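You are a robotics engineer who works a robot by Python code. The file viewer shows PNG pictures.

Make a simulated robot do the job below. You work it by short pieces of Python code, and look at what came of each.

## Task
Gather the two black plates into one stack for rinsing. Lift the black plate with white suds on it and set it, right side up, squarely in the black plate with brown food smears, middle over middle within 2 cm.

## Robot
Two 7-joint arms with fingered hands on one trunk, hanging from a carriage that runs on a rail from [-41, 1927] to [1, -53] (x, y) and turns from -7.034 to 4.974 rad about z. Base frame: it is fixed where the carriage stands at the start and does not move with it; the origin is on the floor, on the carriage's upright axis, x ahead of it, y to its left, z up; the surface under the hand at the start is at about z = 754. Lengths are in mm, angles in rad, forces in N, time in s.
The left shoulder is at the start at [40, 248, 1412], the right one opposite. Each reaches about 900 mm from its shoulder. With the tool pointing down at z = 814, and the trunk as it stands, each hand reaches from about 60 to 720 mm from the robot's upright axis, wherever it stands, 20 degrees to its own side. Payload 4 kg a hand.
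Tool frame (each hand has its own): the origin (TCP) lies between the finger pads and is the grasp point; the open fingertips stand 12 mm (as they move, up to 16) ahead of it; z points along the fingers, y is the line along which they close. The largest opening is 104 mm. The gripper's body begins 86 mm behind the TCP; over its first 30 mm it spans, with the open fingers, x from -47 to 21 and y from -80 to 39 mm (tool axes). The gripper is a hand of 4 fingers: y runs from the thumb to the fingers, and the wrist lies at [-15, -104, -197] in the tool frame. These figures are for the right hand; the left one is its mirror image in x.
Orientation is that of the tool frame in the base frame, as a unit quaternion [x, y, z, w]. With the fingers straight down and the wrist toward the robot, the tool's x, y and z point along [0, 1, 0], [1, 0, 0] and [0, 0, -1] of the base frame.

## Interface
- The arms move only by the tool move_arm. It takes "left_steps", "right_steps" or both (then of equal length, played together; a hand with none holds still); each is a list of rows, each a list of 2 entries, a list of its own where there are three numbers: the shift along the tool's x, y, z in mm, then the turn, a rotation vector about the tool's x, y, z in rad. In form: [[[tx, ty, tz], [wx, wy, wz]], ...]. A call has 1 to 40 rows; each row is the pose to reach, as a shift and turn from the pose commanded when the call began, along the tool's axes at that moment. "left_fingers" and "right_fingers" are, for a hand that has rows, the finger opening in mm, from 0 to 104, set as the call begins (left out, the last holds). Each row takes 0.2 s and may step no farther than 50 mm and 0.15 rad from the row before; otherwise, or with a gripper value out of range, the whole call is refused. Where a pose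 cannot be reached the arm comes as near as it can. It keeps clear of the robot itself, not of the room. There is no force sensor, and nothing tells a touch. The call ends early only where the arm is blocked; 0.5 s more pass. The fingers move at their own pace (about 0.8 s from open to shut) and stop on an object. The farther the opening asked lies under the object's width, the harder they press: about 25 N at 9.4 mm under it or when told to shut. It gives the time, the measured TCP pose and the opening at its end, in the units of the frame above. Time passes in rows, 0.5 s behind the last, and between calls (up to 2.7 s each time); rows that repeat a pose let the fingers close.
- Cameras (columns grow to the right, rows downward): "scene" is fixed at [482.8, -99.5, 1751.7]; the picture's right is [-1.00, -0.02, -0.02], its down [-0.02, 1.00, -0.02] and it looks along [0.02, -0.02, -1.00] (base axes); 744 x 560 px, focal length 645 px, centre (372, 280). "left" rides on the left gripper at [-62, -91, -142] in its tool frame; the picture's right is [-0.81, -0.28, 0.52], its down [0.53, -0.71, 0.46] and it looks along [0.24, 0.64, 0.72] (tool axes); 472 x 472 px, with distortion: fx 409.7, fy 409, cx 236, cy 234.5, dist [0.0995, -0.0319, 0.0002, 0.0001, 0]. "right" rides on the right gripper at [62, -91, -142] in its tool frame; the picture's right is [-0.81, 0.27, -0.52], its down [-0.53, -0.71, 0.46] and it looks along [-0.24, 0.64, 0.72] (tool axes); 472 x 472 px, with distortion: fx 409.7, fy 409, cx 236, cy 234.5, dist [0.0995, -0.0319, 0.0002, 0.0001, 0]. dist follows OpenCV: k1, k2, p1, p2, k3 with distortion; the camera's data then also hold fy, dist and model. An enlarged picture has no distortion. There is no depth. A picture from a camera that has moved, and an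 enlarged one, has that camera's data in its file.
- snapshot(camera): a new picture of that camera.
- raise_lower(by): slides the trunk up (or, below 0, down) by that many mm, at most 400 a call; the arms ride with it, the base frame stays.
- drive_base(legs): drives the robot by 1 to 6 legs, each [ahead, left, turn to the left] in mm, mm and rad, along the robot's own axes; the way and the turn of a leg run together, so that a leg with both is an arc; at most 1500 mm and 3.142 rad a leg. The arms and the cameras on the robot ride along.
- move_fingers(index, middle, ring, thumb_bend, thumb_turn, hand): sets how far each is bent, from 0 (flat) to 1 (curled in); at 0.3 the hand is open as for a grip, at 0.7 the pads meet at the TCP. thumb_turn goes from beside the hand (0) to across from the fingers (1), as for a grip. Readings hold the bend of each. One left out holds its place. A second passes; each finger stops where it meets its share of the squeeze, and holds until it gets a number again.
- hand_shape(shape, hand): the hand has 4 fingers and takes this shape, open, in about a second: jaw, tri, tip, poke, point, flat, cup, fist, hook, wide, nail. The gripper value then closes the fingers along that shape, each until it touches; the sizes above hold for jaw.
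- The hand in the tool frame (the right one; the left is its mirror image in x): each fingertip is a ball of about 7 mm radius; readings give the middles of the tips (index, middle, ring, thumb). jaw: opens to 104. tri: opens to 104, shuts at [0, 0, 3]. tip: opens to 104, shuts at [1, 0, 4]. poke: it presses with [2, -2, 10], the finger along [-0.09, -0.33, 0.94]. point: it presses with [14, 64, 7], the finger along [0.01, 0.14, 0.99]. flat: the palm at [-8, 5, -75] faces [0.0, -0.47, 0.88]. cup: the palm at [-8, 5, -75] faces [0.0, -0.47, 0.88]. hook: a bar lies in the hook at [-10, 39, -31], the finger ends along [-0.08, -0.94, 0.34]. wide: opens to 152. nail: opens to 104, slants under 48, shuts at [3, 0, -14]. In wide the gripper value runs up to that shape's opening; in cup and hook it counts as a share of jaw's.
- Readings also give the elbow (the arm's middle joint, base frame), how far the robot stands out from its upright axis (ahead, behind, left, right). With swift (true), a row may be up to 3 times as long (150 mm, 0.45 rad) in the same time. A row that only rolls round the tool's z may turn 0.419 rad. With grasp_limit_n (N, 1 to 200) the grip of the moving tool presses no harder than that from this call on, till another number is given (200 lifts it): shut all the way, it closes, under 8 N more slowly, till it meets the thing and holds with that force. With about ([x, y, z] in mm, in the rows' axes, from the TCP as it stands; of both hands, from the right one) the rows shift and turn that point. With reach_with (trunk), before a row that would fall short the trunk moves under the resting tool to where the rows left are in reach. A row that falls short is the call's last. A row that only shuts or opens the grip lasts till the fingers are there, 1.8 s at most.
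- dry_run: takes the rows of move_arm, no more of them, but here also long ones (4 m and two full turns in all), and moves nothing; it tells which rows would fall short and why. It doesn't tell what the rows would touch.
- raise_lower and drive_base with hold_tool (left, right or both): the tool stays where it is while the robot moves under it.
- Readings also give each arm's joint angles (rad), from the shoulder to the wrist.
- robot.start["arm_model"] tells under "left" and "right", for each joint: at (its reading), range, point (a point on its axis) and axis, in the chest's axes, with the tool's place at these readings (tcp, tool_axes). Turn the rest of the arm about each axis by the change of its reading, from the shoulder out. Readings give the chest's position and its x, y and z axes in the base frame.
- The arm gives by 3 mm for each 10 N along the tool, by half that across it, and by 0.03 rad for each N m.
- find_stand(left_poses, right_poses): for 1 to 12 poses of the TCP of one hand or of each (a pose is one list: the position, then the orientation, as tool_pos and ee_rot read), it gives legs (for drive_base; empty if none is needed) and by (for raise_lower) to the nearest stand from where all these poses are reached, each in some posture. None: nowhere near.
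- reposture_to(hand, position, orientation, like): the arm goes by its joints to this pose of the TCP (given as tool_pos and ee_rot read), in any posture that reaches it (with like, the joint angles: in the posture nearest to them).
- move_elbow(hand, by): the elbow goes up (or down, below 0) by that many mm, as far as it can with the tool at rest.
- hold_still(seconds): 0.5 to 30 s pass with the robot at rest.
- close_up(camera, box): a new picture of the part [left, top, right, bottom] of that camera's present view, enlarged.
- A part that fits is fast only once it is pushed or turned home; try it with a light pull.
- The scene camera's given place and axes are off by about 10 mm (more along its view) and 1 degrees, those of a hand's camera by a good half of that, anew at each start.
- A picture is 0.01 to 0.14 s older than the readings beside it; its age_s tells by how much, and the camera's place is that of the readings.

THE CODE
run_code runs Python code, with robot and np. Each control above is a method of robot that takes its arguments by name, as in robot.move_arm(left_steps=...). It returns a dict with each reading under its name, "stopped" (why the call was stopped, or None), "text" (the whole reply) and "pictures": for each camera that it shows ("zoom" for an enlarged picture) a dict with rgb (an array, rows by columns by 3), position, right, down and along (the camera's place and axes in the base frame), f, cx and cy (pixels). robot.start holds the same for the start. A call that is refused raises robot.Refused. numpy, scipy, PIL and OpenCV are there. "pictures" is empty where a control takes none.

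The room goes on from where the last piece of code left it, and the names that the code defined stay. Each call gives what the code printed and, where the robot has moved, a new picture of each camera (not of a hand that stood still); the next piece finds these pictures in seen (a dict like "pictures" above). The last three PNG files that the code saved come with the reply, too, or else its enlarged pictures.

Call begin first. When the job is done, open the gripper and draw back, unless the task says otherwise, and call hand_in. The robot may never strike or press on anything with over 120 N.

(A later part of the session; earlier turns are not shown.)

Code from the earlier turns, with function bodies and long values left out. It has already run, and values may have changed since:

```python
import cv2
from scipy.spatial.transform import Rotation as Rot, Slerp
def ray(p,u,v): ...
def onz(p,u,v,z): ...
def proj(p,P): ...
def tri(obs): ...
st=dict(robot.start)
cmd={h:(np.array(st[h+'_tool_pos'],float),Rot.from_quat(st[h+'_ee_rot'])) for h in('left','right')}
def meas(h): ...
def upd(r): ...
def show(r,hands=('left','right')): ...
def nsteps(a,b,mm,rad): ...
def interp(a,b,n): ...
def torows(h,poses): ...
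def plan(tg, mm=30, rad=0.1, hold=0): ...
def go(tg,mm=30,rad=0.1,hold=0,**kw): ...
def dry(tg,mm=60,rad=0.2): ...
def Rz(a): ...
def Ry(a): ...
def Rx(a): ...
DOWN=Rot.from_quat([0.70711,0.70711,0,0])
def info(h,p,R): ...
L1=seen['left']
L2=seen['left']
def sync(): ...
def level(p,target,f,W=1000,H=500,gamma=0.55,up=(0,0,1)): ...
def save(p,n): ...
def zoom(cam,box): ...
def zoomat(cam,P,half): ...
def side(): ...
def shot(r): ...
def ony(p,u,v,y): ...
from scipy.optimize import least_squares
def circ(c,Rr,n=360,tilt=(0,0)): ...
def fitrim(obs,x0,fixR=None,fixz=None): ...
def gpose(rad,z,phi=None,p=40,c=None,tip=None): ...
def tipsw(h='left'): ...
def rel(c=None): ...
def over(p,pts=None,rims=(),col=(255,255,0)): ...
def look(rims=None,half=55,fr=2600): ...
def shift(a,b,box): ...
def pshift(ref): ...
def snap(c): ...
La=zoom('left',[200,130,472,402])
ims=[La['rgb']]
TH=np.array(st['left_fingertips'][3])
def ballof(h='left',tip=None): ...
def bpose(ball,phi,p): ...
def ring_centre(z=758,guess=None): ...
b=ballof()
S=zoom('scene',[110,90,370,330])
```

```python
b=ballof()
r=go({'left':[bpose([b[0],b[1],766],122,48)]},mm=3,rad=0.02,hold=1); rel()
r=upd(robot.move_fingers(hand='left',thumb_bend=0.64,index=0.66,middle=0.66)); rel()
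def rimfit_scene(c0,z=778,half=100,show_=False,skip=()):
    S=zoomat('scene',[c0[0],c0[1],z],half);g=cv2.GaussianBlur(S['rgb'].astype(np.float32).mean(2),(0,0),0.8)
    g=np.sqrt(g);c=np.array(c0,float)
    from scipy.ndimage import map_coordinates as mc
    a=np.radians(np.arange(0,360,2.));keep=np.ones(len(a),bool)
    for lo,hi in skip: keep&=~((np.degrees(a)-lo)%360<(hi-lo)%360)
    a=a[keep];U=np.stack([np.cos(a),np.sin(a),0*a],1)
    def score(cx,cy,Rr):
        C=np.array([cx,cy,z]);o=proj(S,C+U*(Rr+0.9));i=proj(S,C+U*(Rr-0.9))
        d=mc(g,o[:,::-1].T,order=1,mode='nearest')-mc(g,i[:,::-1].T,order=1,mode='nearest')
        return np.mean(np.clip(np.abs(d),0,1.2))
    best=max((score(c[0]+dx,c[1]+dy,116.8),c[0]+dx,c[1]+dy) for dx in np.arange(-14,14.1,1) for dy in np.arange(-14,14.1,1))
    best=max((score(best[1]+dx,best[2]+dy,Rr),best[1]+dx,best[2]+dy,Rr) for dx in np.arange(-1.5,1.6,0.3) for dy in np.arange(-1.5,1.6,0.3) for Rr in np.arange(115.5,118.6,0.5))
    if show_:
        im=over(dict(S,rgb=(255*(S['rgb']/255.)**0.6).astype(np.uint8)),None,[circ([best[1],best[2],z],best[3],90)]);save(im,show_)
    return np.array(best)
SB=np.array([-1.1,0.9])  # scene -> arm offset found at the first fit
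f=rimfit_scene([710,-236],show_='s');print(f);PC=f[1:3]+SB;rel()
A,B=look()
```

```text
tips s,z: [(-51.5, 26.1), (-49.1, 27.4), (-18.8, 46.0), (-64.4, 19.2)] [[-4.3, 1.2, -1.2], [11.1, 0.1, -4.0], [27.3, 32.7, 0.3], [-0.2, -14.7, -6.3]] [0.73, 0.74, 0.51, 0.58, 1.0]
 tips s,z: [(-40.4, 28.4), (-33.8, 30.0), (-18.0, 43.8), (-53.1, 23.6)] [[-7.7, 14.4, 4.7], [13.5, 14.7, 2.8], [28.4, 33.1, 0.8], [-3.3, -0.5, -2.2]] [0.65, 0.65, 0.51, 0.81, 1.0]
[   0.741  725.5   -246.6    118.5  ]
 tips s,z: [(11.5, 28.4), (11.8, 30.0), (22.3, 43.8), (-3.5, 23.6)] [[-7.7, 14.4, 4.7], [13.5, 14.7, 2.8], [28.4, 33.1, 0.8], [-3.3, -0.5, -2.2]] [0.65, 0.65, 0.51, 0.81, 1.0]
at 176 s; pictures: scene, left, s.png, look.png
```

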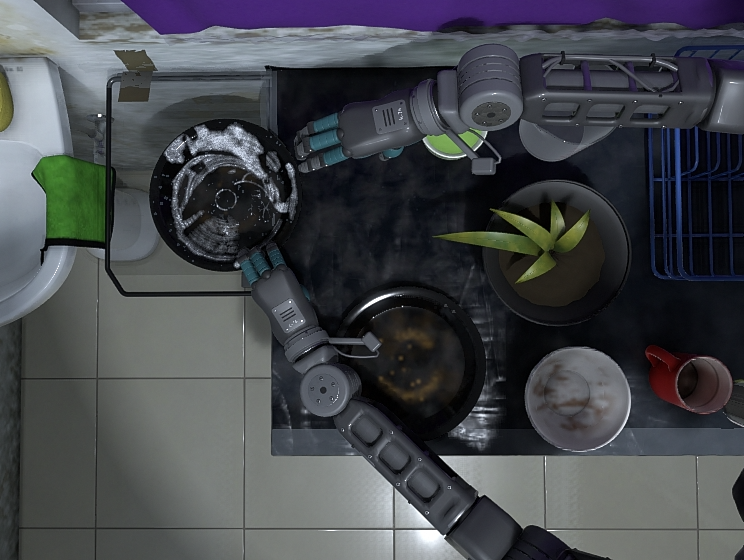

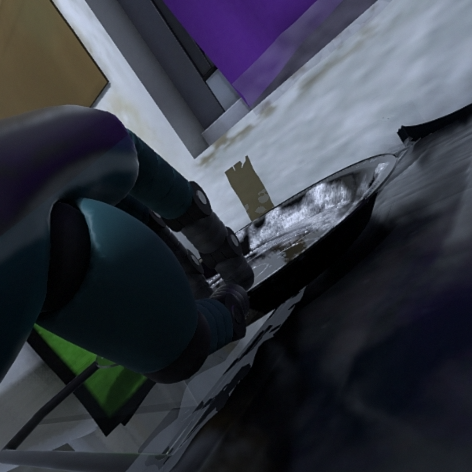

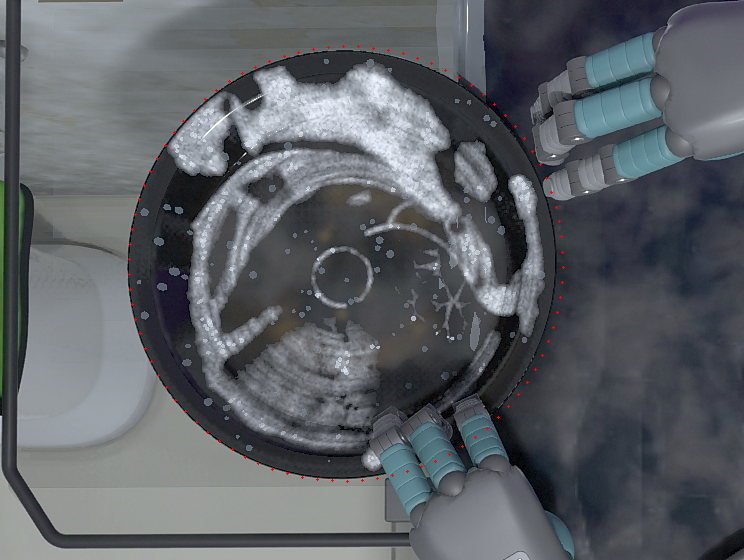

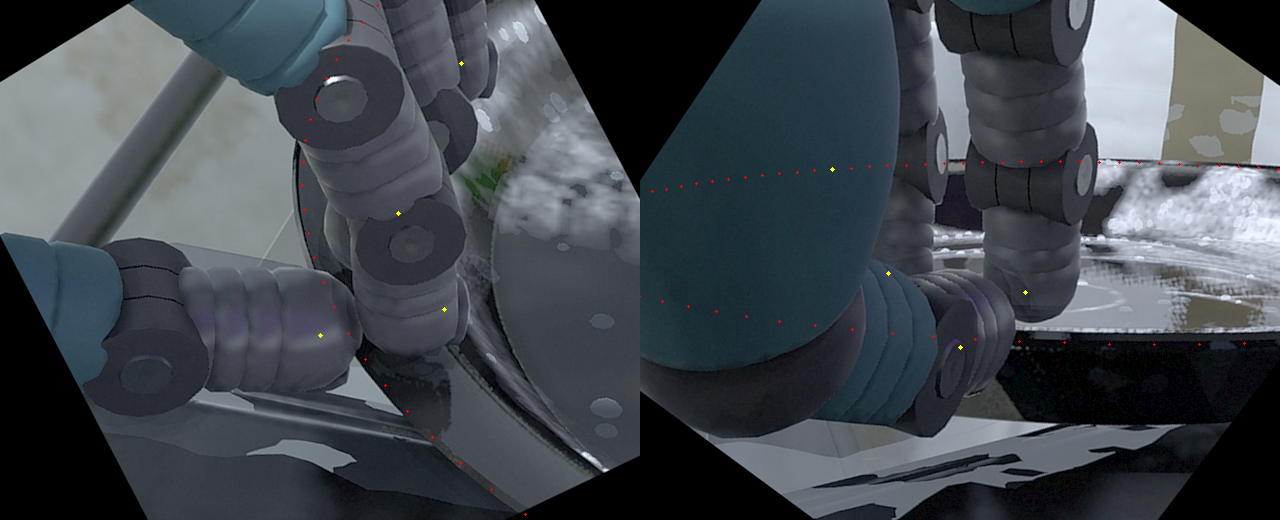

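```python
p,R=cmd['left'];out=np.array([np.cos(np.radians(122)),np.sin(np.radians(122)),0])
r=go({'left':[(p+out*6+[0,0,4],R),(p+out*14+[0,0,25],R)]},mm=4,hold=0)
r=go({'left':[cmd['left']]},hold=4,left_fingers=60); rel()
r=upd(robot.hand_shape(shape='tri',hand='left'));print(r['left_fingertips'])
r=go({'left':[cmd['left']]},hold=4,left_fingers=26); rel()
f=rimfit_scene([727,-247],show_='s');print(f);PC=f[1:3]+SB;rel()
A,B=look()
```

```text
tips s,z: [(11.6, 67.9), (12.2, 68.1), (8.0, 71.5), (-44.1, 19.2)] [[-6.2, 36.8, 4.5], [11.2, 36.6, 4.0], [28.1, 37.0, -0.2], [0.1, -37.8, 2.9]] [0.47, 0.47, 0.47, 0.49, 1.0]
[[-8.5, 57.9, 3.1], [8.6, 58.3, 3.4], [25.3, -6.4, -53.1], [-0.5, -54.9, 3.4]]
 tips s,z: [(0.5, 56.8), (0.8, 57.1), (-59.1, 82.9), (-29.9, 30.8)] [[-8.1, 20.1, 4.2], [9.1, 19.4, 3.2], [25.2, -7.4, -55.6], [-0.5, -20.7, 2.5]] [0.6, 0.6, 0.95, 0.6, 1.0]
[   1.095  724.    -242.4    117.   ]
 tips s,z: [(4.6, 56.8), (5.1, 57.1), (-54.7, 82.9), (-25.7, 30.8)] [[-8.1, 20.1, 4.2], [9.1, 19.4, 3.2], [25.2, -7.4, -55.6], [-0.5, -20.7, 2.5]] [0.6, 0.6, 0.95, 0.6, 1.0]
at 187 s; pictures: scene, left, s.png, look.png
```

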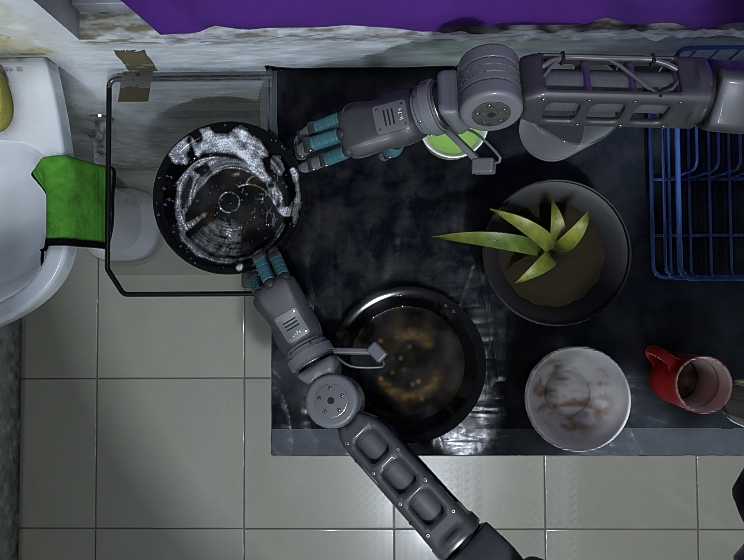

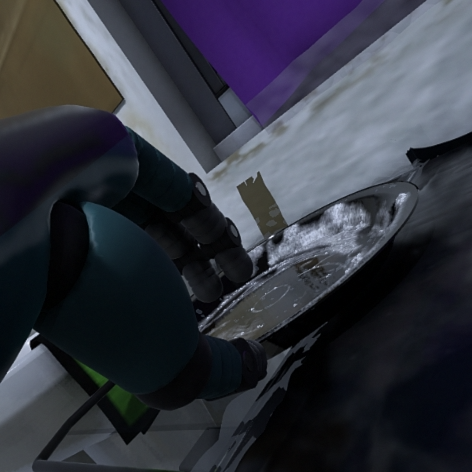

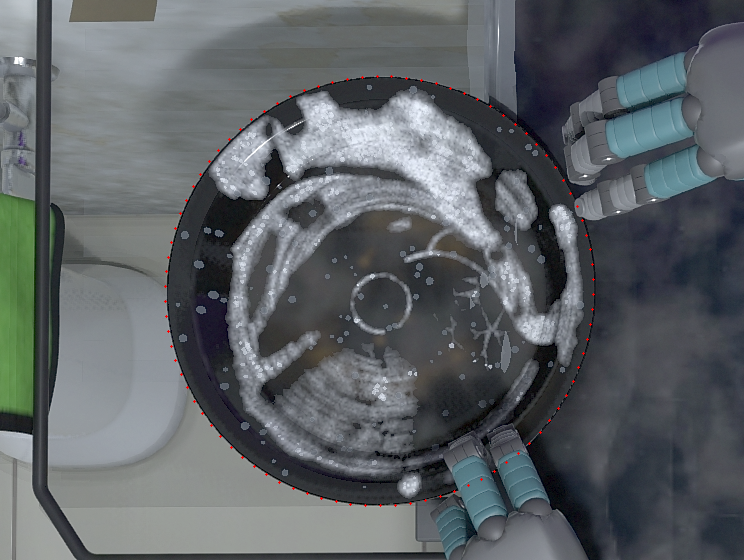

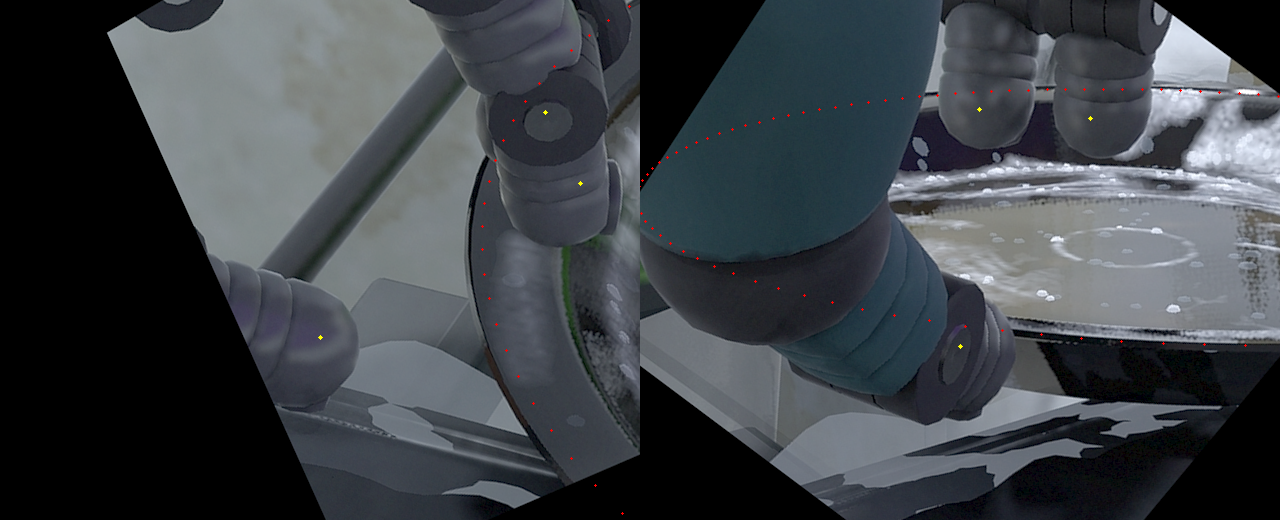

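```python
TH=np.array(st['left_fingertips'][3]);PHI=125.
r=go({'left':[gpose(135,775,p=46),gpose(128,765,p=46),gpose(111,764.5,p=46)]},mm=4,rad=0.03,hold=1); rel()
r=go({'left':[cmd['left']]},hold=1,left_fingers=16,grasp_limit_n=12); rel()
p,R=cmd['left']
r=go({'left':[(p+R.apply([0,-4,0]),R)]},mm=2,hold=0); rel()
r=go({'left':[cmd['left']]},hold=3,left_fingers=0); rel(); show(r,['left'])
f=rimfit_scene(PC);print(f);PC=f[1:3]+SB;rel()
A,B=look()
```

```text
tips s,z: [(35.7, 38.7), (34.5, 39.0), (-27.4, 62.4), (5.8, 11.5)] [[-8.1, 20.1, 4.2], [9.1, 19.4, 3.2], [25.2, -7.4, -55.6], [-0.5, -20.7, 2.5]] [0.6, 0.6, 0.95, 0.6, 1.0]
 tips s,z: [(28.8, 32.9), (30.3, 33.0), (-30.6, 67.9), (13.1, 18.0)] [[-7.7, 10.8, 2.0], [8.3, 11.9, 3.0], [24.4, -6.2, -63.3], [0.0, -11.1, 1.5]] [0.67, 0.67, 1.0, 0.66, 1.0]
 tips s,z: [(28.8, 30.6), (29.6, 31.6), (-28.6, 58.7), (6.8, 11.7)] [[-9.6, 13.8, 4.7], [8.5, 14.8, 4.4], [25.1, -6.8, -54.5], [-0.5, -15.6, 2.5]] [0.64, 0.63, 0.95, 0.64, 1.0]
 tips s,z: [(23.1, 25.8), (22.1, 27.4), (-33.3, 65.7), (13.6, 17.3)] [[-8.7, 5.8, 4.2], [8.9, 6.0, 2.3], [24.5, -5.8, -62.8], [0.9, -7.4, 3.3]] [0.7, 0.7, 1.0, 0.69, 1.0]
t 197.0 stopped None base [3.6, 35.3, -0.855] chest [-0.1, 37.2, 1268.0]
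left [664.3, -159.9, 778.8] [0.883, 0.278, 0.114, 0.36] w 0.4 bend [0.7, 0.7, 1.0, 0.69, 1.0] 
   q [-0.072, 0.251, 0.157, 1.375, 2.032, -0.311, -1.826] elbow [281.9, 219.7, 952.9] 
   tips [[-8.7, 5.8, 4.2], [8.9, 6.0, 2.3], [24.5, -5.8, -62.8], [0.9, -7.4, 3.3]]
[   1.085  727.3   -248.1    116.5  ]
 tips s,z: [(16.6, 25.8), (15.5, 27.4), (-39.9, 65.7), (7.0, 17.3)] [[-8.7, 5.8, 4.2], [8.9, 6.0, 2.3], [24.5, -5.8, -62.8], [0.9, -7.4, 3.3]] [0.7, 0.7, 1.0, 0.69, 1.0]
at 198 s; pictures: scene, left, look.png
```

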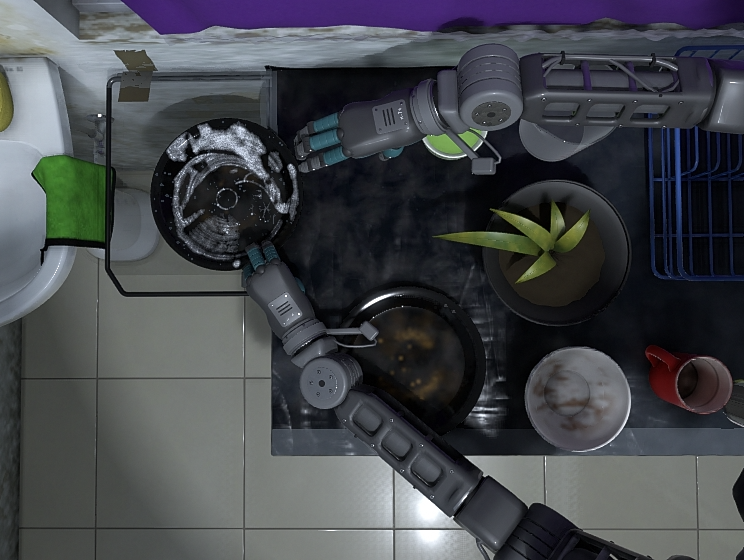

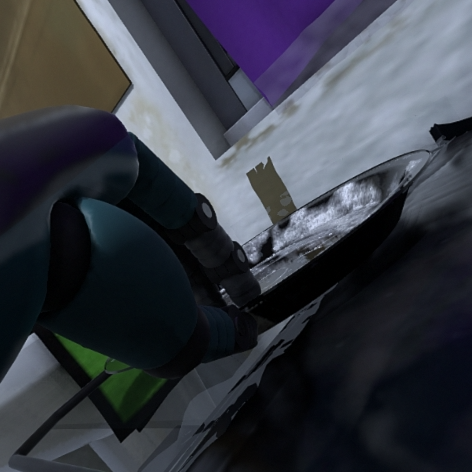

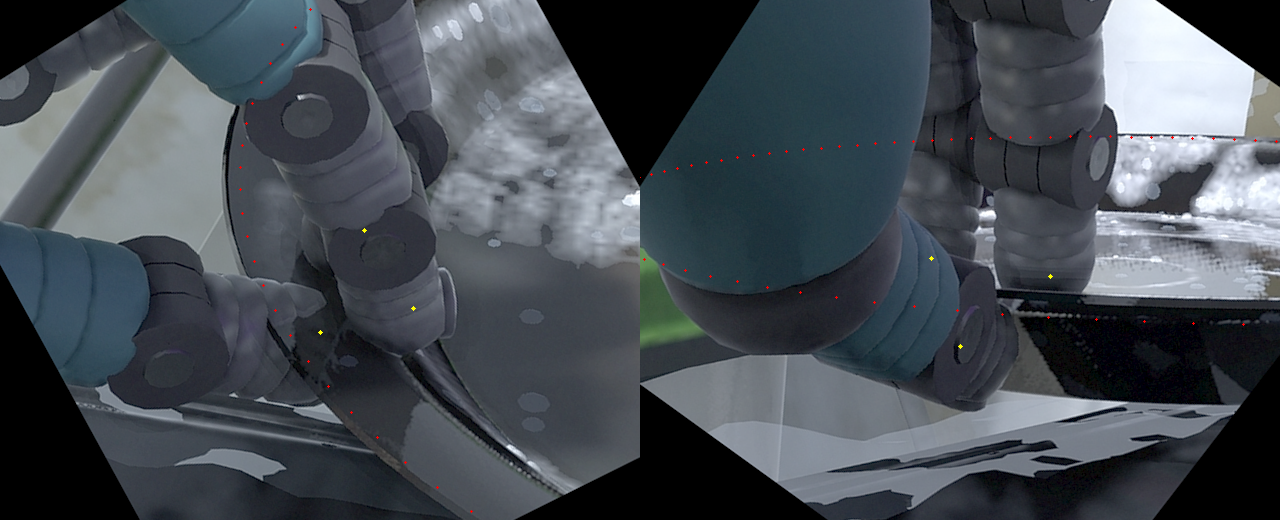

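```python
TH=np.array(st['left_fingertips'][3]);b=ballof();print(b)
r=go({'left':[bpose([b[0],b[1],777],125,46),bpose([b[0]-60,b[1]+15,777],125,46)]},mm=4,rad=0.02,hold=1)
f=rimfit_scene(PC+[-55,15],show_='s');print(f);PC=f[1:3]+SB;rel();d=ballof()[:2]-PC;print('phi',np.degrees(np.arctan2(d[1],d[0])))
A,B=look(rims=[])
```

```text
[ 664.536 -155.706  770.385]
[   1.017  671.9   -229.2    116.5  ]
 tips s,z: [(17.6, 34.5), (16.1, 34.8), (-39.6, 77.0), (7.2, 24.7)] [[-9.1, 7.6, 4.2], [8.9, 6.0, 2.3], [25.2, -3.5, -65.9], [0.9, -7.4, 3.3]] [0.7, 0.7, 1.0, 0.69, 1.0]
phi 127.10737225848571
at 206 s; pictures: scene, left, s.png, look.png
```

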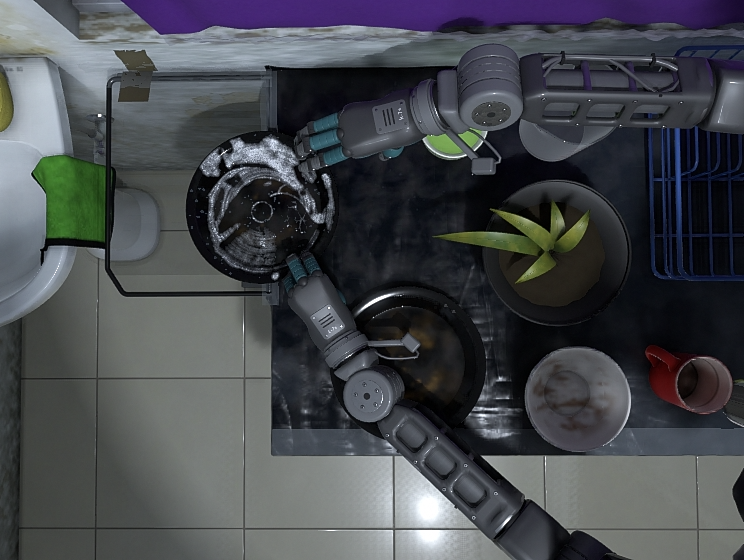

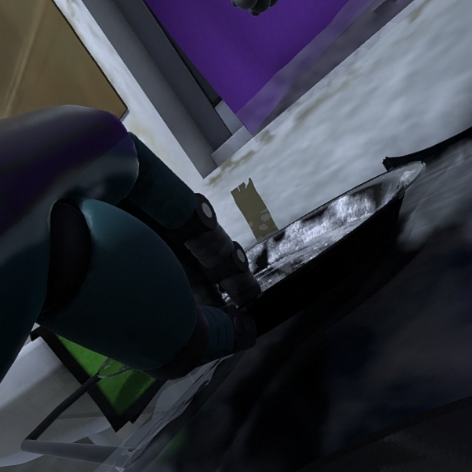

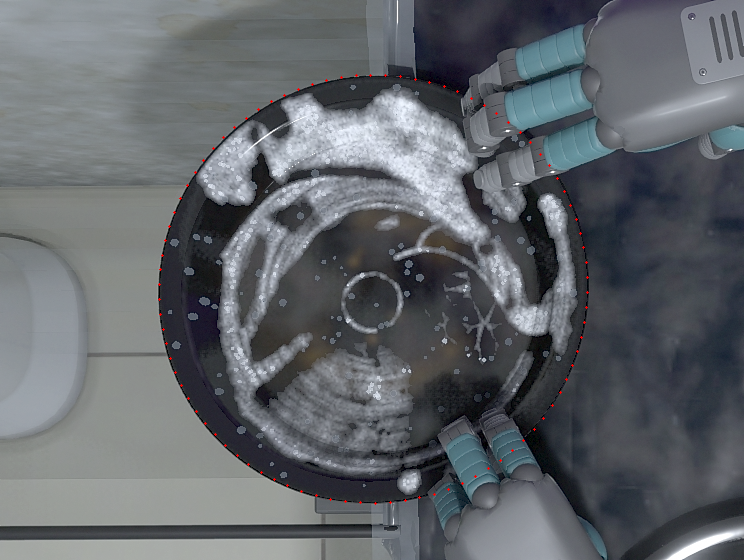

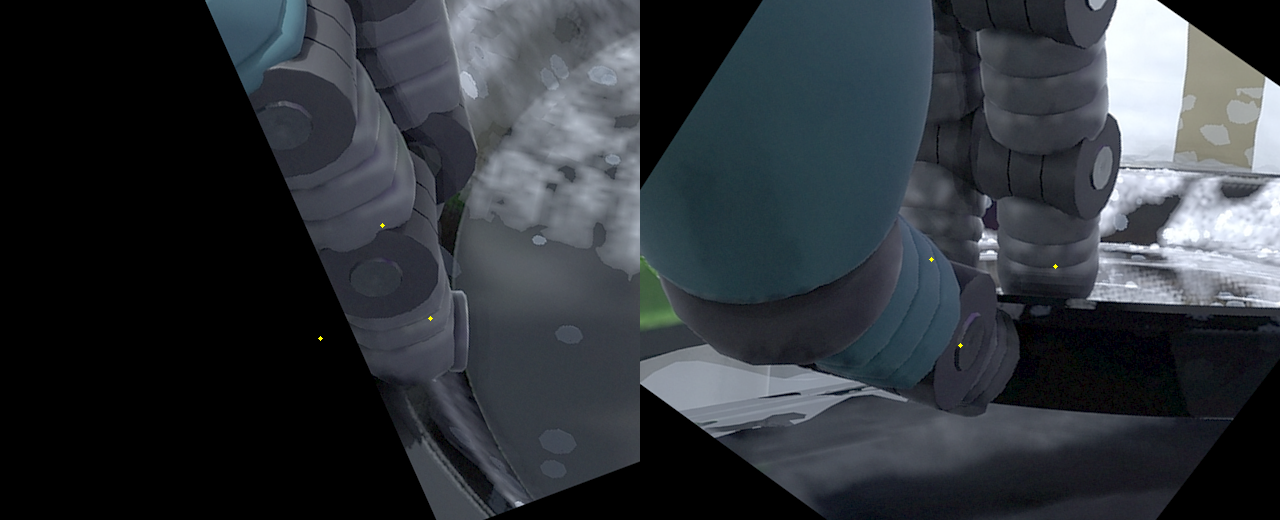

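```python
r=go({'left':[bpose([548,-133,779],121,50)]},mm=4,rad=0.02,hold=1)
f=rimfit_scene([606,-224],show_='s');print(f);PC=f[1:3]+SB;rel();d=ballof()[:2]-PC;print('phi',np.degrees(np.arctan2(d[1],d[0])))
for y in (-110,-170,-230): print(y,ony(L1,325,103,y),ony(L1,290,138,y),ony(L2,239,290,y))
print('pot',ony(L1,277,190,-160),ony(L1,414,103,-160))
def rpose(c,phi,rad,z,p=50,tip=(0,0,0)):
    R=Rz(phi)*Ry(90-p)*DOWN
    ball=np.array([c[0]+rad*np.cos(np.radians(phi)),c[1]+rad*np.sin(np.radians(phi)),z])
    return (ball-R.apply(tip),R)
def pl(P): return [float(v) for v in P[0]]+[float(v) for v in P[1].as_quat()]
info('right',*rpose(PC,298,104,770))
dl=np.array([446-PC[0],5-PC[1],20]);Lp=cmd['left'];Rp=rpose(PC,298,104,770)
print(robot.find_stand(left_poses=[pl(Lp),pl((Lp[0]+dl,Lp[1]))],right_poses=[pl(Rp),pl((Rp[0]+dl,Rp[1]))])['text'])
```

```text
[   0.905  614.4   -222.7    117.   ]
 tips s,z: [(18.3, 35.7), (17.9, 36.0), (-34.2, 81.6), (7.9, 26.6)] [[-9.1, 7.6, 4.2], [8.9, 6.0, 2.3], [25.2, -3.5, -65.9], [0.9, -7.4, 3.3]] [0.7, 0.7, 1.0, 0.69, 1.0]
phi 126.32928938611114
-110 [ 247.071 -110.     943.198] [ 302.785 -110.     935.201] [ 255.755 -110.     941.706]
-170 [ 230.372 -170.     931.774] [ 292.807 -170.     922.813] [ 237.549 -170.     930.725]
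-230 [ 213.674 -230.     920.35 ] [ 282.829 -230.     910.425] [ 219.344 -230.     919.743]
pot [ 347.608 -160.     877.902] [ 137.067 -160.     861.477]
cam [ 726.992 -303.561  937.272] look [-0.199 -0.137 -0.963] right [-0.461 -0.858  0.225] wrist [ 670.927 -362.132  987.761]
legs: None
by: None
at 212 s; pictures: scene, left, s.png
```

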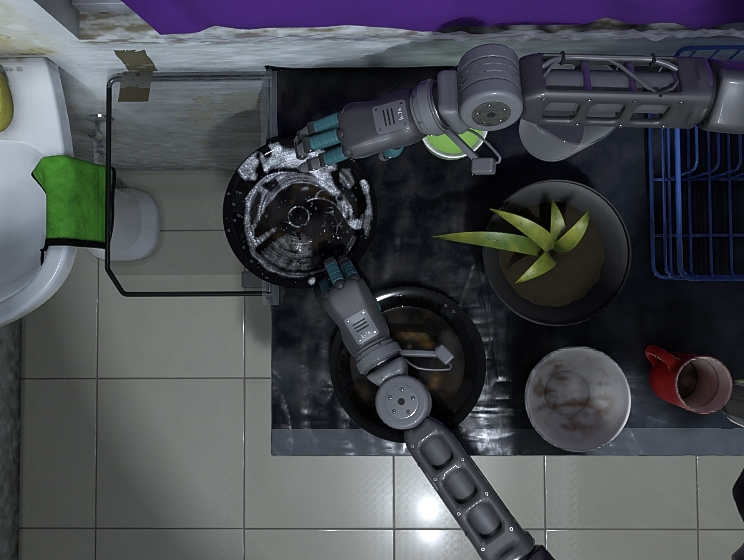

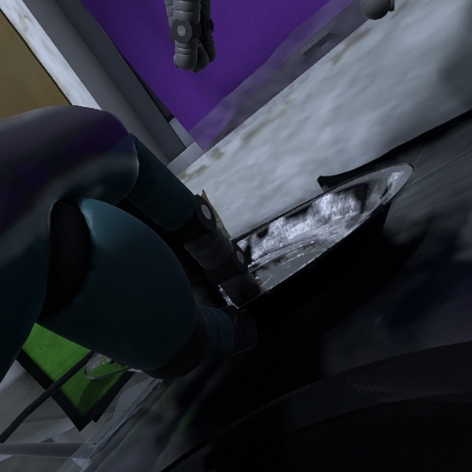

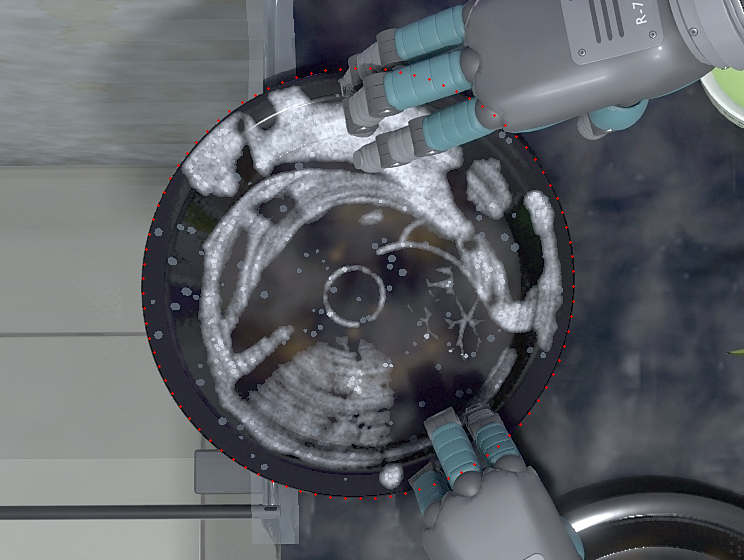

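```python
AM=robot.start['arm_model']
def fk(h,q):
    m=AM[h];R=np.eye(3);t=np.zeros(3);pts=[]
    for i in range(7):
        a=np.array(m['axis'][i]);a=a/np.linalg.norm(a);p=np.array(m['point'][i])
        pts.append(R@p+t)
        Ri=Rot.from_rotvec(a*(q[i]-m['at'][i])).as_matrix()
        t=R@(p-Ri@p)+t;R=R@Ri
    return R@np.array(m['tcp'])+t,R@np.array(m['tool_axes']).T,np.array(pts)
def chest(yb,hd,zc): return np.array([-0.021*yb,yb,zc]),Rz(hd).as_matrix()
def ik(h,pose,stand,q0,elb=None):
    c,Rc=chest(*stand);p=Rc.T@(pose[0]-c);Rt=Rc.T@pose[1].as_matrix();rg=np.array(AM[h]['range'])
    def f(q):
        x,R,pts=fk(h,q);return np.r_[x-p,300*Rot.from_matrix(Rt.T@R).as_rotvec(),0.5*(q-q0)]
    s=least_squares(f,np.clip(q0,rg[:,0]+.06,rg[:,1]-.06),bounds=(rg[:,0]+.05,rg[:,1]-.05),max_nfev=60)
    x,R,pts=fk(h,s.x);return np.linalg.norm(s.fun[:6]),s.x,(Rc@pts.T).T+c
x,R,pts=fk('left',st['left_joint angles']);c,Rc=chest(37,np.degrees(-0.855),1268);print(Rc@x+c,st['left_tool_pos'],Rc@pts[3]+c,st['left_elbow'])
qr=np.array([0.6,0.5,-0.2,1.0,0.4,-1.3,1.2]);ql=np.array(st['left_joint angles'])
for stand in [(0,0,1250),(-30,10,1250),(0,15,1250),(-30,20,1280),(0,25,1280)]:
    print(stand)
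    for nm,h,P,q0 in [('L pick','left',Lp,ql),('L place','left',(Lp[0]+dl,Lp[1]),ql),('R pick','right',rpose(PC,290,104,770),qr),('R place','right',rpose([446,5],290,104,790),qr)]:
        e,q,pts=ik(h,P,stand,q0);print('  ',nm,round(e,1),q.round(2),'elbow',pts[3].round())
```

```text
[ 547.971 -138.766  789.625] [549.3, -137.7, 787.9] [245.32  311.526 976.309] [242.7, 311.0, 974.2]
(0, 0, 1250)
   L pick 0.0 [ 0.31 -0.01 -0.61  1.17  1.51 -0.46 -1.42] elbow [162. 229. 949.]
   L place 0.0 [-0.32  0.6  -0.34  1.92  1.84 -0.54 -1.54] elbow [-20. 422. 981.]
   R pick 0.0 [ 0.97  0.23 -0.26  0.39  0.4  -1.37  1.09] elbow [ 318. -316. 1095.]
   R place 0.0 [ 0.35  0.23 -0.52  1.6   0.43 -1.78  1.76] elbow [ 175. -307.  959.]
(-30, 10, 1250)
   L pick 0.0 [ 0.38 -0.12 -0.64  1.02  1.56 -0.58 -1.55] elbow [145. 190. 961.]
   L place 0.0 [-0.14  0.55 -0.44  1.81  1.8  -0.69 -1.51] elbow [-42. 375. 965.]
   R pick 0.0 [ 0.62  0.44 -0.16  0.92  0.5  -1.55  1.25] elbow [ 300. -366. 1028.]
   R place 0.0 [ 0.21  0.27 -0.37  1.74  0.39 -1.81  1.82] elbow [ 189. -327.  948.]
(0, 15, 1250)
   L pick 0.0 [ 0.47 -0.26 -0.73  0.81  1.67 -0.55 -1.67] elbow [154. 193. 984.]
   L place 0.0 [-0.04  0.45 -0.56  1.76  1.68 -0.71 -1.44] elbow [-45. 376. 950.]
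   R pick 0.0 [ 0.5   0.57 -0.06  1.    0.57 -1.56  1.23] elbow [ 300. -356. 1023.]
   R place 0.0 [ 0.09  0.38 -0.24  1.84  0.46 -1.8   1.82] elbow [ 187. -325.  950.]
(-30, 20, 1280)
   L pick 0.0 [ 0.56 -0.35 -0.71  0.51  1.88 -0.66 -1.96] elbow [ 165.  155. 1040.]
   L place 0.0 [ 0.03  0.38 -0.57  1.59  1.75 -0.83 -1.58] elbow [-50. 329. 974.]
   R pick 0.0 [ 0.36  0.59 -0.    1.06  0.6  -1.51  1.29] elbow [ 302. -378. 1039.]
   R place 0.0 [ 0.01  0.33 -0.19  1.82  0.39 -1.74  1.84] elbow [ 189. -333.  972.]
(0, 25, 1280)
   L pick 20.8 [ 0.73 -0.35 -1.47  0.5   2.81 -0.47 -2.18] elbow [ 170.  198. 1063.]
   L place 0.0 [ 0.09  0.29 -0.66  1.54  1.67 -0.83 -1.55] elbow [-52. 330. 967.]
   R pick 0.0 [ 0.21  0.67  0.17  1.1   0.65 -1.51  1.24] elbow [ 302. -360. 1041.]
   R place 0.0 [-0.14  0.4  -0.02  1.91  0.45 -1.72  1.82] elbow [ 184. -327.  980.]
at 212 s; pictures: none, as the robot has not moved
```

```python
r=go({'right':[([535,-270,1000],Rz(-10)*Ry(-10)*DOWN)]}); print(r['right_elbow'])
r=upd(robot.hand_shape(shape='tri',hand='right'))
r=go({'right':[cmd['right']]},hold=3,right_fingers=26); print(r['right_fingertips'])
def turn(a,dy=0):
    h=st['robot x, y, heading'][2]
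    r=upd(robot.drive_base(legs=[[dy*np.sin(h),dy*np.cos(h),a]],hold_tool='both'))
    print(r['stopped'],r['robot x, y, heading'],'Relb',r['right_elbow'],'Lelb',r['left_elbow'],'L',r['left_tool_pos'],'R',r['right_tool_pos'],r['left_gripper_width'])
print(st['left_tool_pos'])
turn(0.25)
cmd['right']=meas('right')
tg={'right':[([590,-255,990],Rz(-35)*Ry(5)*DOWN)]}
r=dry(tg)
if 'short' not in r['text']:
    r=go(tg);print(r['right_elbow']); turn(0.25); cmd['right']=meas('right')
rel()
```

```text
[57.4, -338.7, 1106.9]
[[9.0, 19.8, 4.1], [-8.8, 19.6, 4.4], [-25.3, -7.1, -54.7], [-0.3, -21.7, 2.6]]
[549.8, -137.7, 788.0]
None [-0.9, 32.9, -0.604] Relb [80.6, -390.1, 1088.5] Lelb [264.9, 330.7, 976.4] L [549.9, -133.3, 788.4] R [533.3, -267.0, 999.9] 0.8
every row is in reach
right fingertips at the last pose, as now bent (base frame): [[612.0, -260.0, 984.0], [601.0, -275.0, 984.0], [575.0, -275.0, 1045.0], [573.0, -244.0, 989.0]]
[171.1, -312.6, 1152.2]
None [1.9, 38.2, -0.351] Relb [198.5, -368.1, 1122.4] Lelb [240.3, 317.3, 968.4] L [549.9, -135.5, 788.8] R [589.5, -257.6, 990.9] 0.5
 tips s,z: [(16.4, 35.9), (16.8, 35.9), (-36.1, 82.4), (5.4, 27.3)] [[-7.8, 6.4, 4.1], [9.9, 5.7, 3.3], [25.2, -3.5, -65.9], [1.7, -8.4, 2.7]] [0.7, 0.7, 1.0, 0.7, 1.0]
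at 226 s; pictures: scene, right
```

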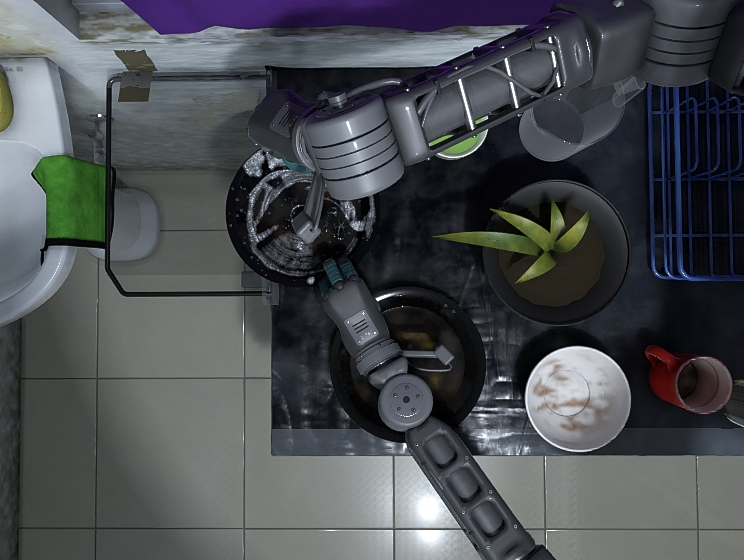

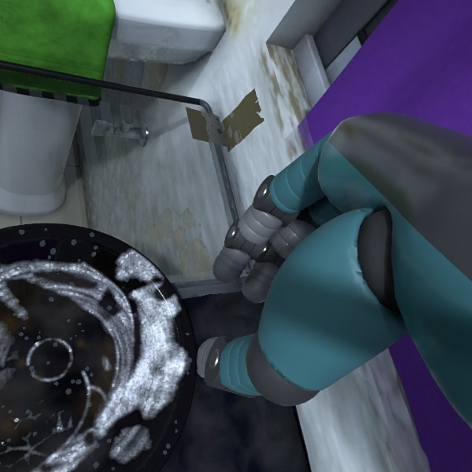

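```python
tg={'right':[([630,-255,950],Rz(-55)*Ry(20)*DOWN)]}
r=dry(tg)
if 'short' not in r['text']:
    r=go(tg);print(r['right_elbow']); turn(0.25); cmd['right']=meas('right')
    tg={'right':[([650,-270,900],Rz(-66)*Ry(36)*DOWN)]}
    r=dry(tg)
    if 'short' not in r['text']:
        r=go(tg);print(r['right_elbow']); turn(0.25); cmd['right']=meas('right')
show(r);rel()
```

```text
every row is in reach
right fingertips at the last pose, as now bent (base frame): [[648.0, -264.0, 940.0], [634.0, -275.0, 940.0], [618.0, -280.0, 1004.0], [619.0, -238.0, 954.0]]
[250.7, -280.8, 1164.9]
None [-1.3, 34.1, -0.106] Relb [272.2, -349.4, 1112.2] Lelb [200.0, 273.9, 972.2] L [550.2, -136.4, 790.5] R [631.3, -257.4, 949.1] 0.5
every row is in reach
right fingertips at the last pose, as now bent (base frame): [[663.0, -277.0, 886.0], [647.0, -285.0, 886.0], [638.0, -303.0, 950.0], [642.0, -251.0, 911.0]]
[296.1, -309.9, 1134.7]
None [-0.1, 37.4, 0.146] Relb [301.6, -364.1, 1097.3] Lelb [171.8, 221.2, 996.6] L [548.1, -138.2, 791.3] R [650.1, -268.7, 898.2] 0.2
t 232.2 stopped None base [-1.3, 34.1, -0.106] chest [-0.1, 37.2, 1267.4]
left [550.1, -136.4, 790.8] [0.901, 0.255, 0.091, 0.338] w 0.2 bend [0.7, 0.7, 1.0, 0.7, 1.0] 
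   q [0.356, 0.082, -0.754, 1.147, 1.822, -0.267, -1.566] elbow [198.9, 272.6, 971.7] 
   tips [[-8.6, 5.8, 3.9], [8.8, 6.5, 4.5], [25.2, -3.5, -65.9], [0.2, -8.4, 3.1]]
right [650.1, -269.5, 898.2] [0.93, 0.198, -0.067, -0.303] w 25.2 bend [0.6, 0.6, 0.95, 0.61, 1.0] 
   q [1.079, 0.257, -0.67, 0.661, 0.679, -1.588, 1.216] elbow [296.1, -309.9, 1134.7] 
   tips [[9.0, 19.8, 4.1], [-8.8, 19.6, 4.4], [-25.3, -7.1, -54.7], [-0.3, -21.7, 2.6]]
 tips s,z: [(16.5, 38.2), (19.4, 38.1), (-35.0, 84.4), (6.7, 29.4)] [[-8.6, 5.8, 3.9], [8.8, 6.5, 4.5], [25.2, -3.5, -65.9], [0.2, -8.4, 3.1]] [0.7, 0.7, 1.0, 0.7, 1.0]
at 235 s; pictures: scene, right
```

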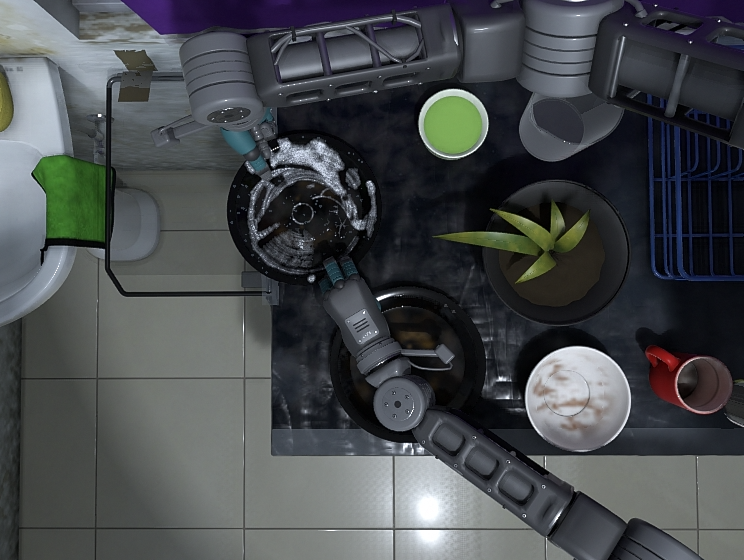

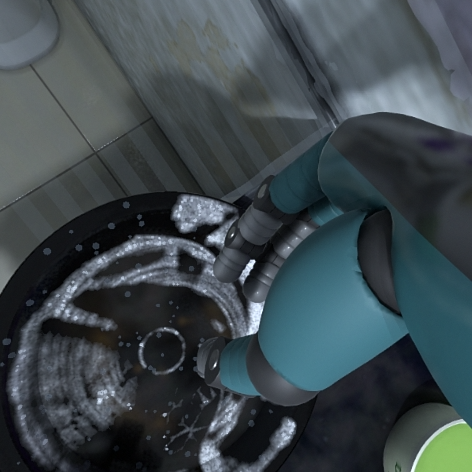

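```python
sync();p,R=cmd['left']
r=go({'left':[(p-[0,0,10],R)]},mm=3,hold=1)
f=rimfit_scene([606,-228],z=779,show_='s');print(f);PC=f[1:3]+SB;rel();d=tipsw()[3][:2]-PC;print('phi',np.degrees(np.arctan2(d[1],d[0])))
FT=np.mean(st['right_fingertips'][:2],0);print(FT)
PHR=293
info('right',*rpose(PC,PHR,135,800,tip=FT))
r=dry({'right':[rpose(PC,PHR,135,820,tip=FT),rpose(PC,PHR,130,765,tip=FT),rpose(PC,PHR,105,763,tip=FT),rpose(PC,PHR,100,830,tip=FT)]})
```

```text
[   1.   607.  -227.4  117. ]
 tips s,z: [(17.6, 29.1), (18.8, 28.9), (-36.9, 75.0), (6.2, 19.1)] [[-8.6, 5.8, 3.9], [8.8, 6.5, 4.5], [25.2, -3.5, -65.9], [0.2, -9.7, 3.5]] [0.7, 0.7, 1.0, 0.7, 1.0]
phi 122.55360340560578
[ 0.1  19.7   4.25]
cam [ 719.225 -335.057  983.191] look [-0.21  -0.119 -0.963] right [-0.534 -0.815  0.225] wrist [ 658.269 -388.519 1033.679]
every row is in reach
right fingertips at the last pose, as now bent (base frame): [[653.0, -317.0, 831.0], [636.0, -324.0, 831.0], [628.0, -346.0, 893.0], [633.0, -292.0, 858.0]]
at 236 s; pictures: scene, left, s.png
```

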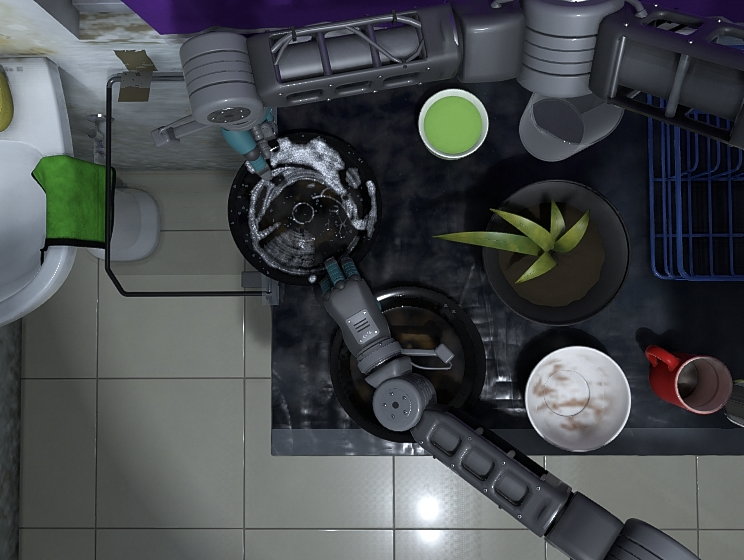

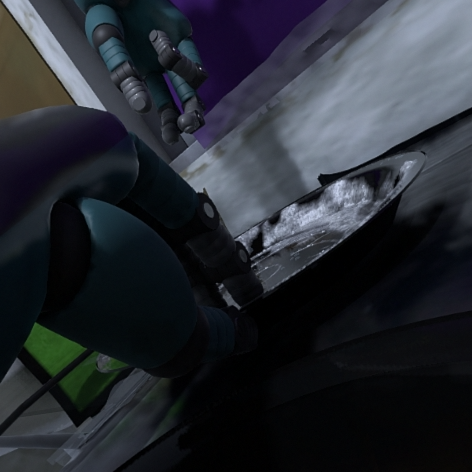

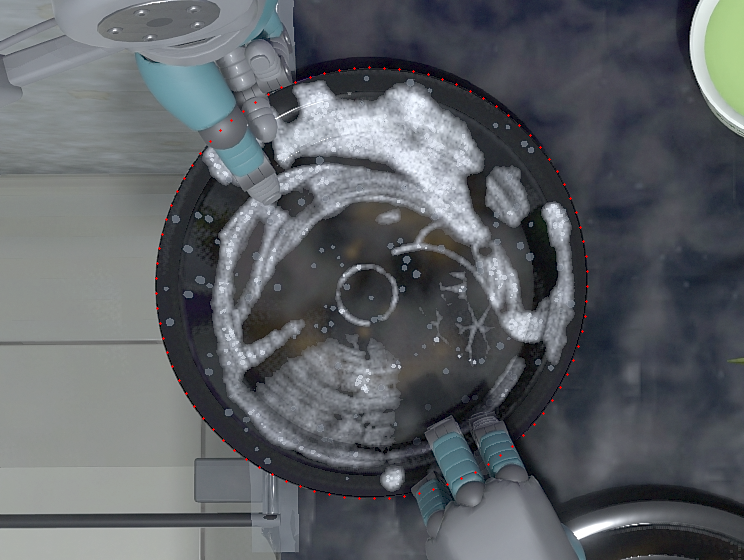

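```python
PHR=296
def relr():
    T=tipsw('right');print(' R tips s,z:',[(round(117-float(np.linalg.norm(t[:2]-PC)),1),round(float(t[2]-754),1)) for t in T],st['right_fingertips'],st['right_gripper_width'])
dry({'right':[rpose(PC,PHR,132,820,tip=FT),rpose(PC,PHR,130,765,tip=FT),rpose(PC,PHR,105,763,tip=FT),rpose(PC,PHR,100,830,tip=FT)]})
r=go({'right':[rpose(PC,PHR,132,820,tip=FT)]},mm=15,rad=0.05);print(r['right_elbow'])
r=go({'right':[rpose(PC,PHR,131,772,tip=FT)]},mm=8,hold=1);show(r,['right']);relr()
def lookr(rims=None):
    T=tipsw('right');c=T[[0,1,3]].mean(0)
    rims=[circ([*PC,778],117,120)] if rims is None else rims
    zr=zoomat('right',c,110);A=level(zr,c,1100,640,520,0.6,up=(-np.cos(np.radians(PHR)),-np.sin(np.radians(PHR)),0))
    zl=zoomat('left',c,50);B=level(zl,c,2600,640,520,0.6)
    save(np.hstack([over(A,T,rims),over(B,T,rims)]),'look');return A,B
A,B=lookr()
```

```text
every row is in reach
right fingertips at the last pose, as now bent (base frame): [[657.0, -314.0, 831.0], [641.0, -322.0, 831.0], [635.0, -344.0, 893.0], [636.0, -290.0, 858.0]]
[316.7, -352.0, 1104.5]
t 239.7 stopped None base [-0.1, 37.4, 0.144] chest [-0.1, 37.1, 1268.0]
right [657.4, -335.0, 787.5] [0.916, 0.21, -0.077, -0.332] w 25.2 bend [0.6, 0.6, 0.95, 0.61, 1.0] 
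   q [0.876, 0.546, -0.494, 0.518, 0.782, -1.379, 0.995] elbow [329.4, -323.9, 1106.6] 
   tips [[9.0, 19.8, 4.1], [-8.8, 19.6, 4.4], [-25.3, -7.1, -54.7], [-0.3, -21.7, 2.6]]
 R tips s,z: [(-15.9, 17.6), (-15.7, 17.6), (-35.0, 80.1), (15.2, 45.4)] [[9.0, 19.8, 4.1], [-8.8, 19.6, 4.4], [-25.3, -7.1, -54.7], [-0.3, -21.7, 2.6]] 25.2
at 240 s; pictures: scene, right, look.png
```

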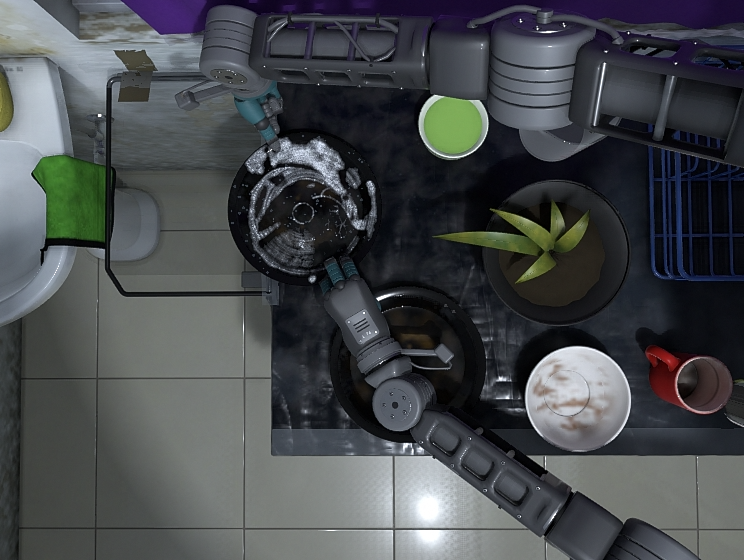

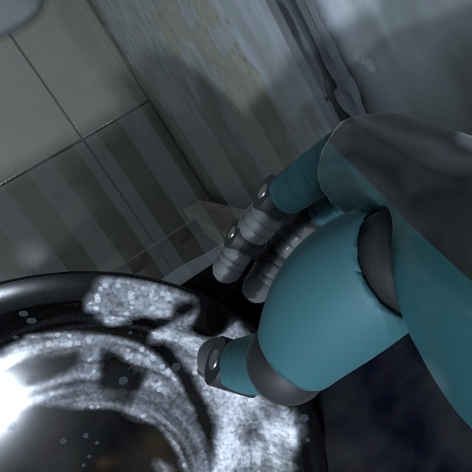

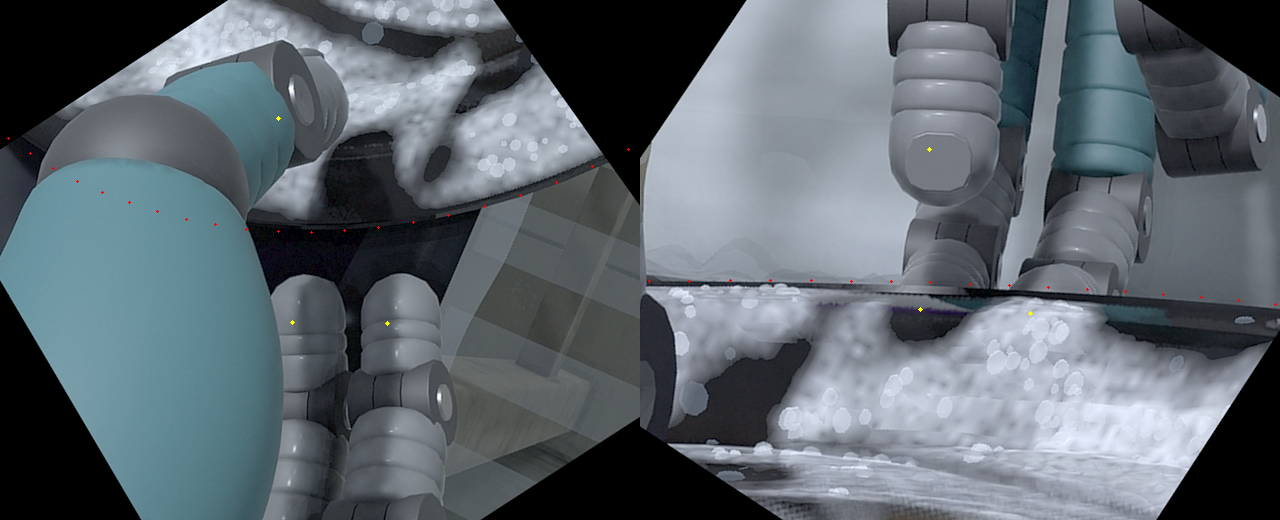

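```python
Sref3=zoom('scene',[200,110,420,310])
r=go({'right':[rpose(PC,PHR,129,764,tip=FT),rpose(PC,PHR,110,763.5,tip=FT)]},mm=3,hold=1);relr();rel()
S=zoom('scene',[200,110,420,310]);print(shift(Sref3,S,[250,200,481,381]))
A,B=lookr()
```

```text
R tips s,z: [(4.3, 10.4), (4.5, 10.3), (-15.1, 72.8), (35.5, 38.1)] [[9.0, 19.8, 4.1], [-8.8, 19.6, 4.4], [-25.3, -7.1, -54.7], [-0.3, -21.7, 2.6]] 25.2
 tips s,z: [(16.9, 29.8), (18.9, 29.0), (-36.8, 75.0), (6.3, 19.2)] [[-9.7, 5.8, 3.1], [8.8, 6.5, 4.5], [25.2, -3.5, -65.9], [0.2, -9.7, 3.5]] [0.7, 0.7, 1.0, 0.7, 1.0]
((0.13604288437942103, -0.0587790849551908), 1.007099525299337)
at 242 s; pictures: scene, right, look.png
```

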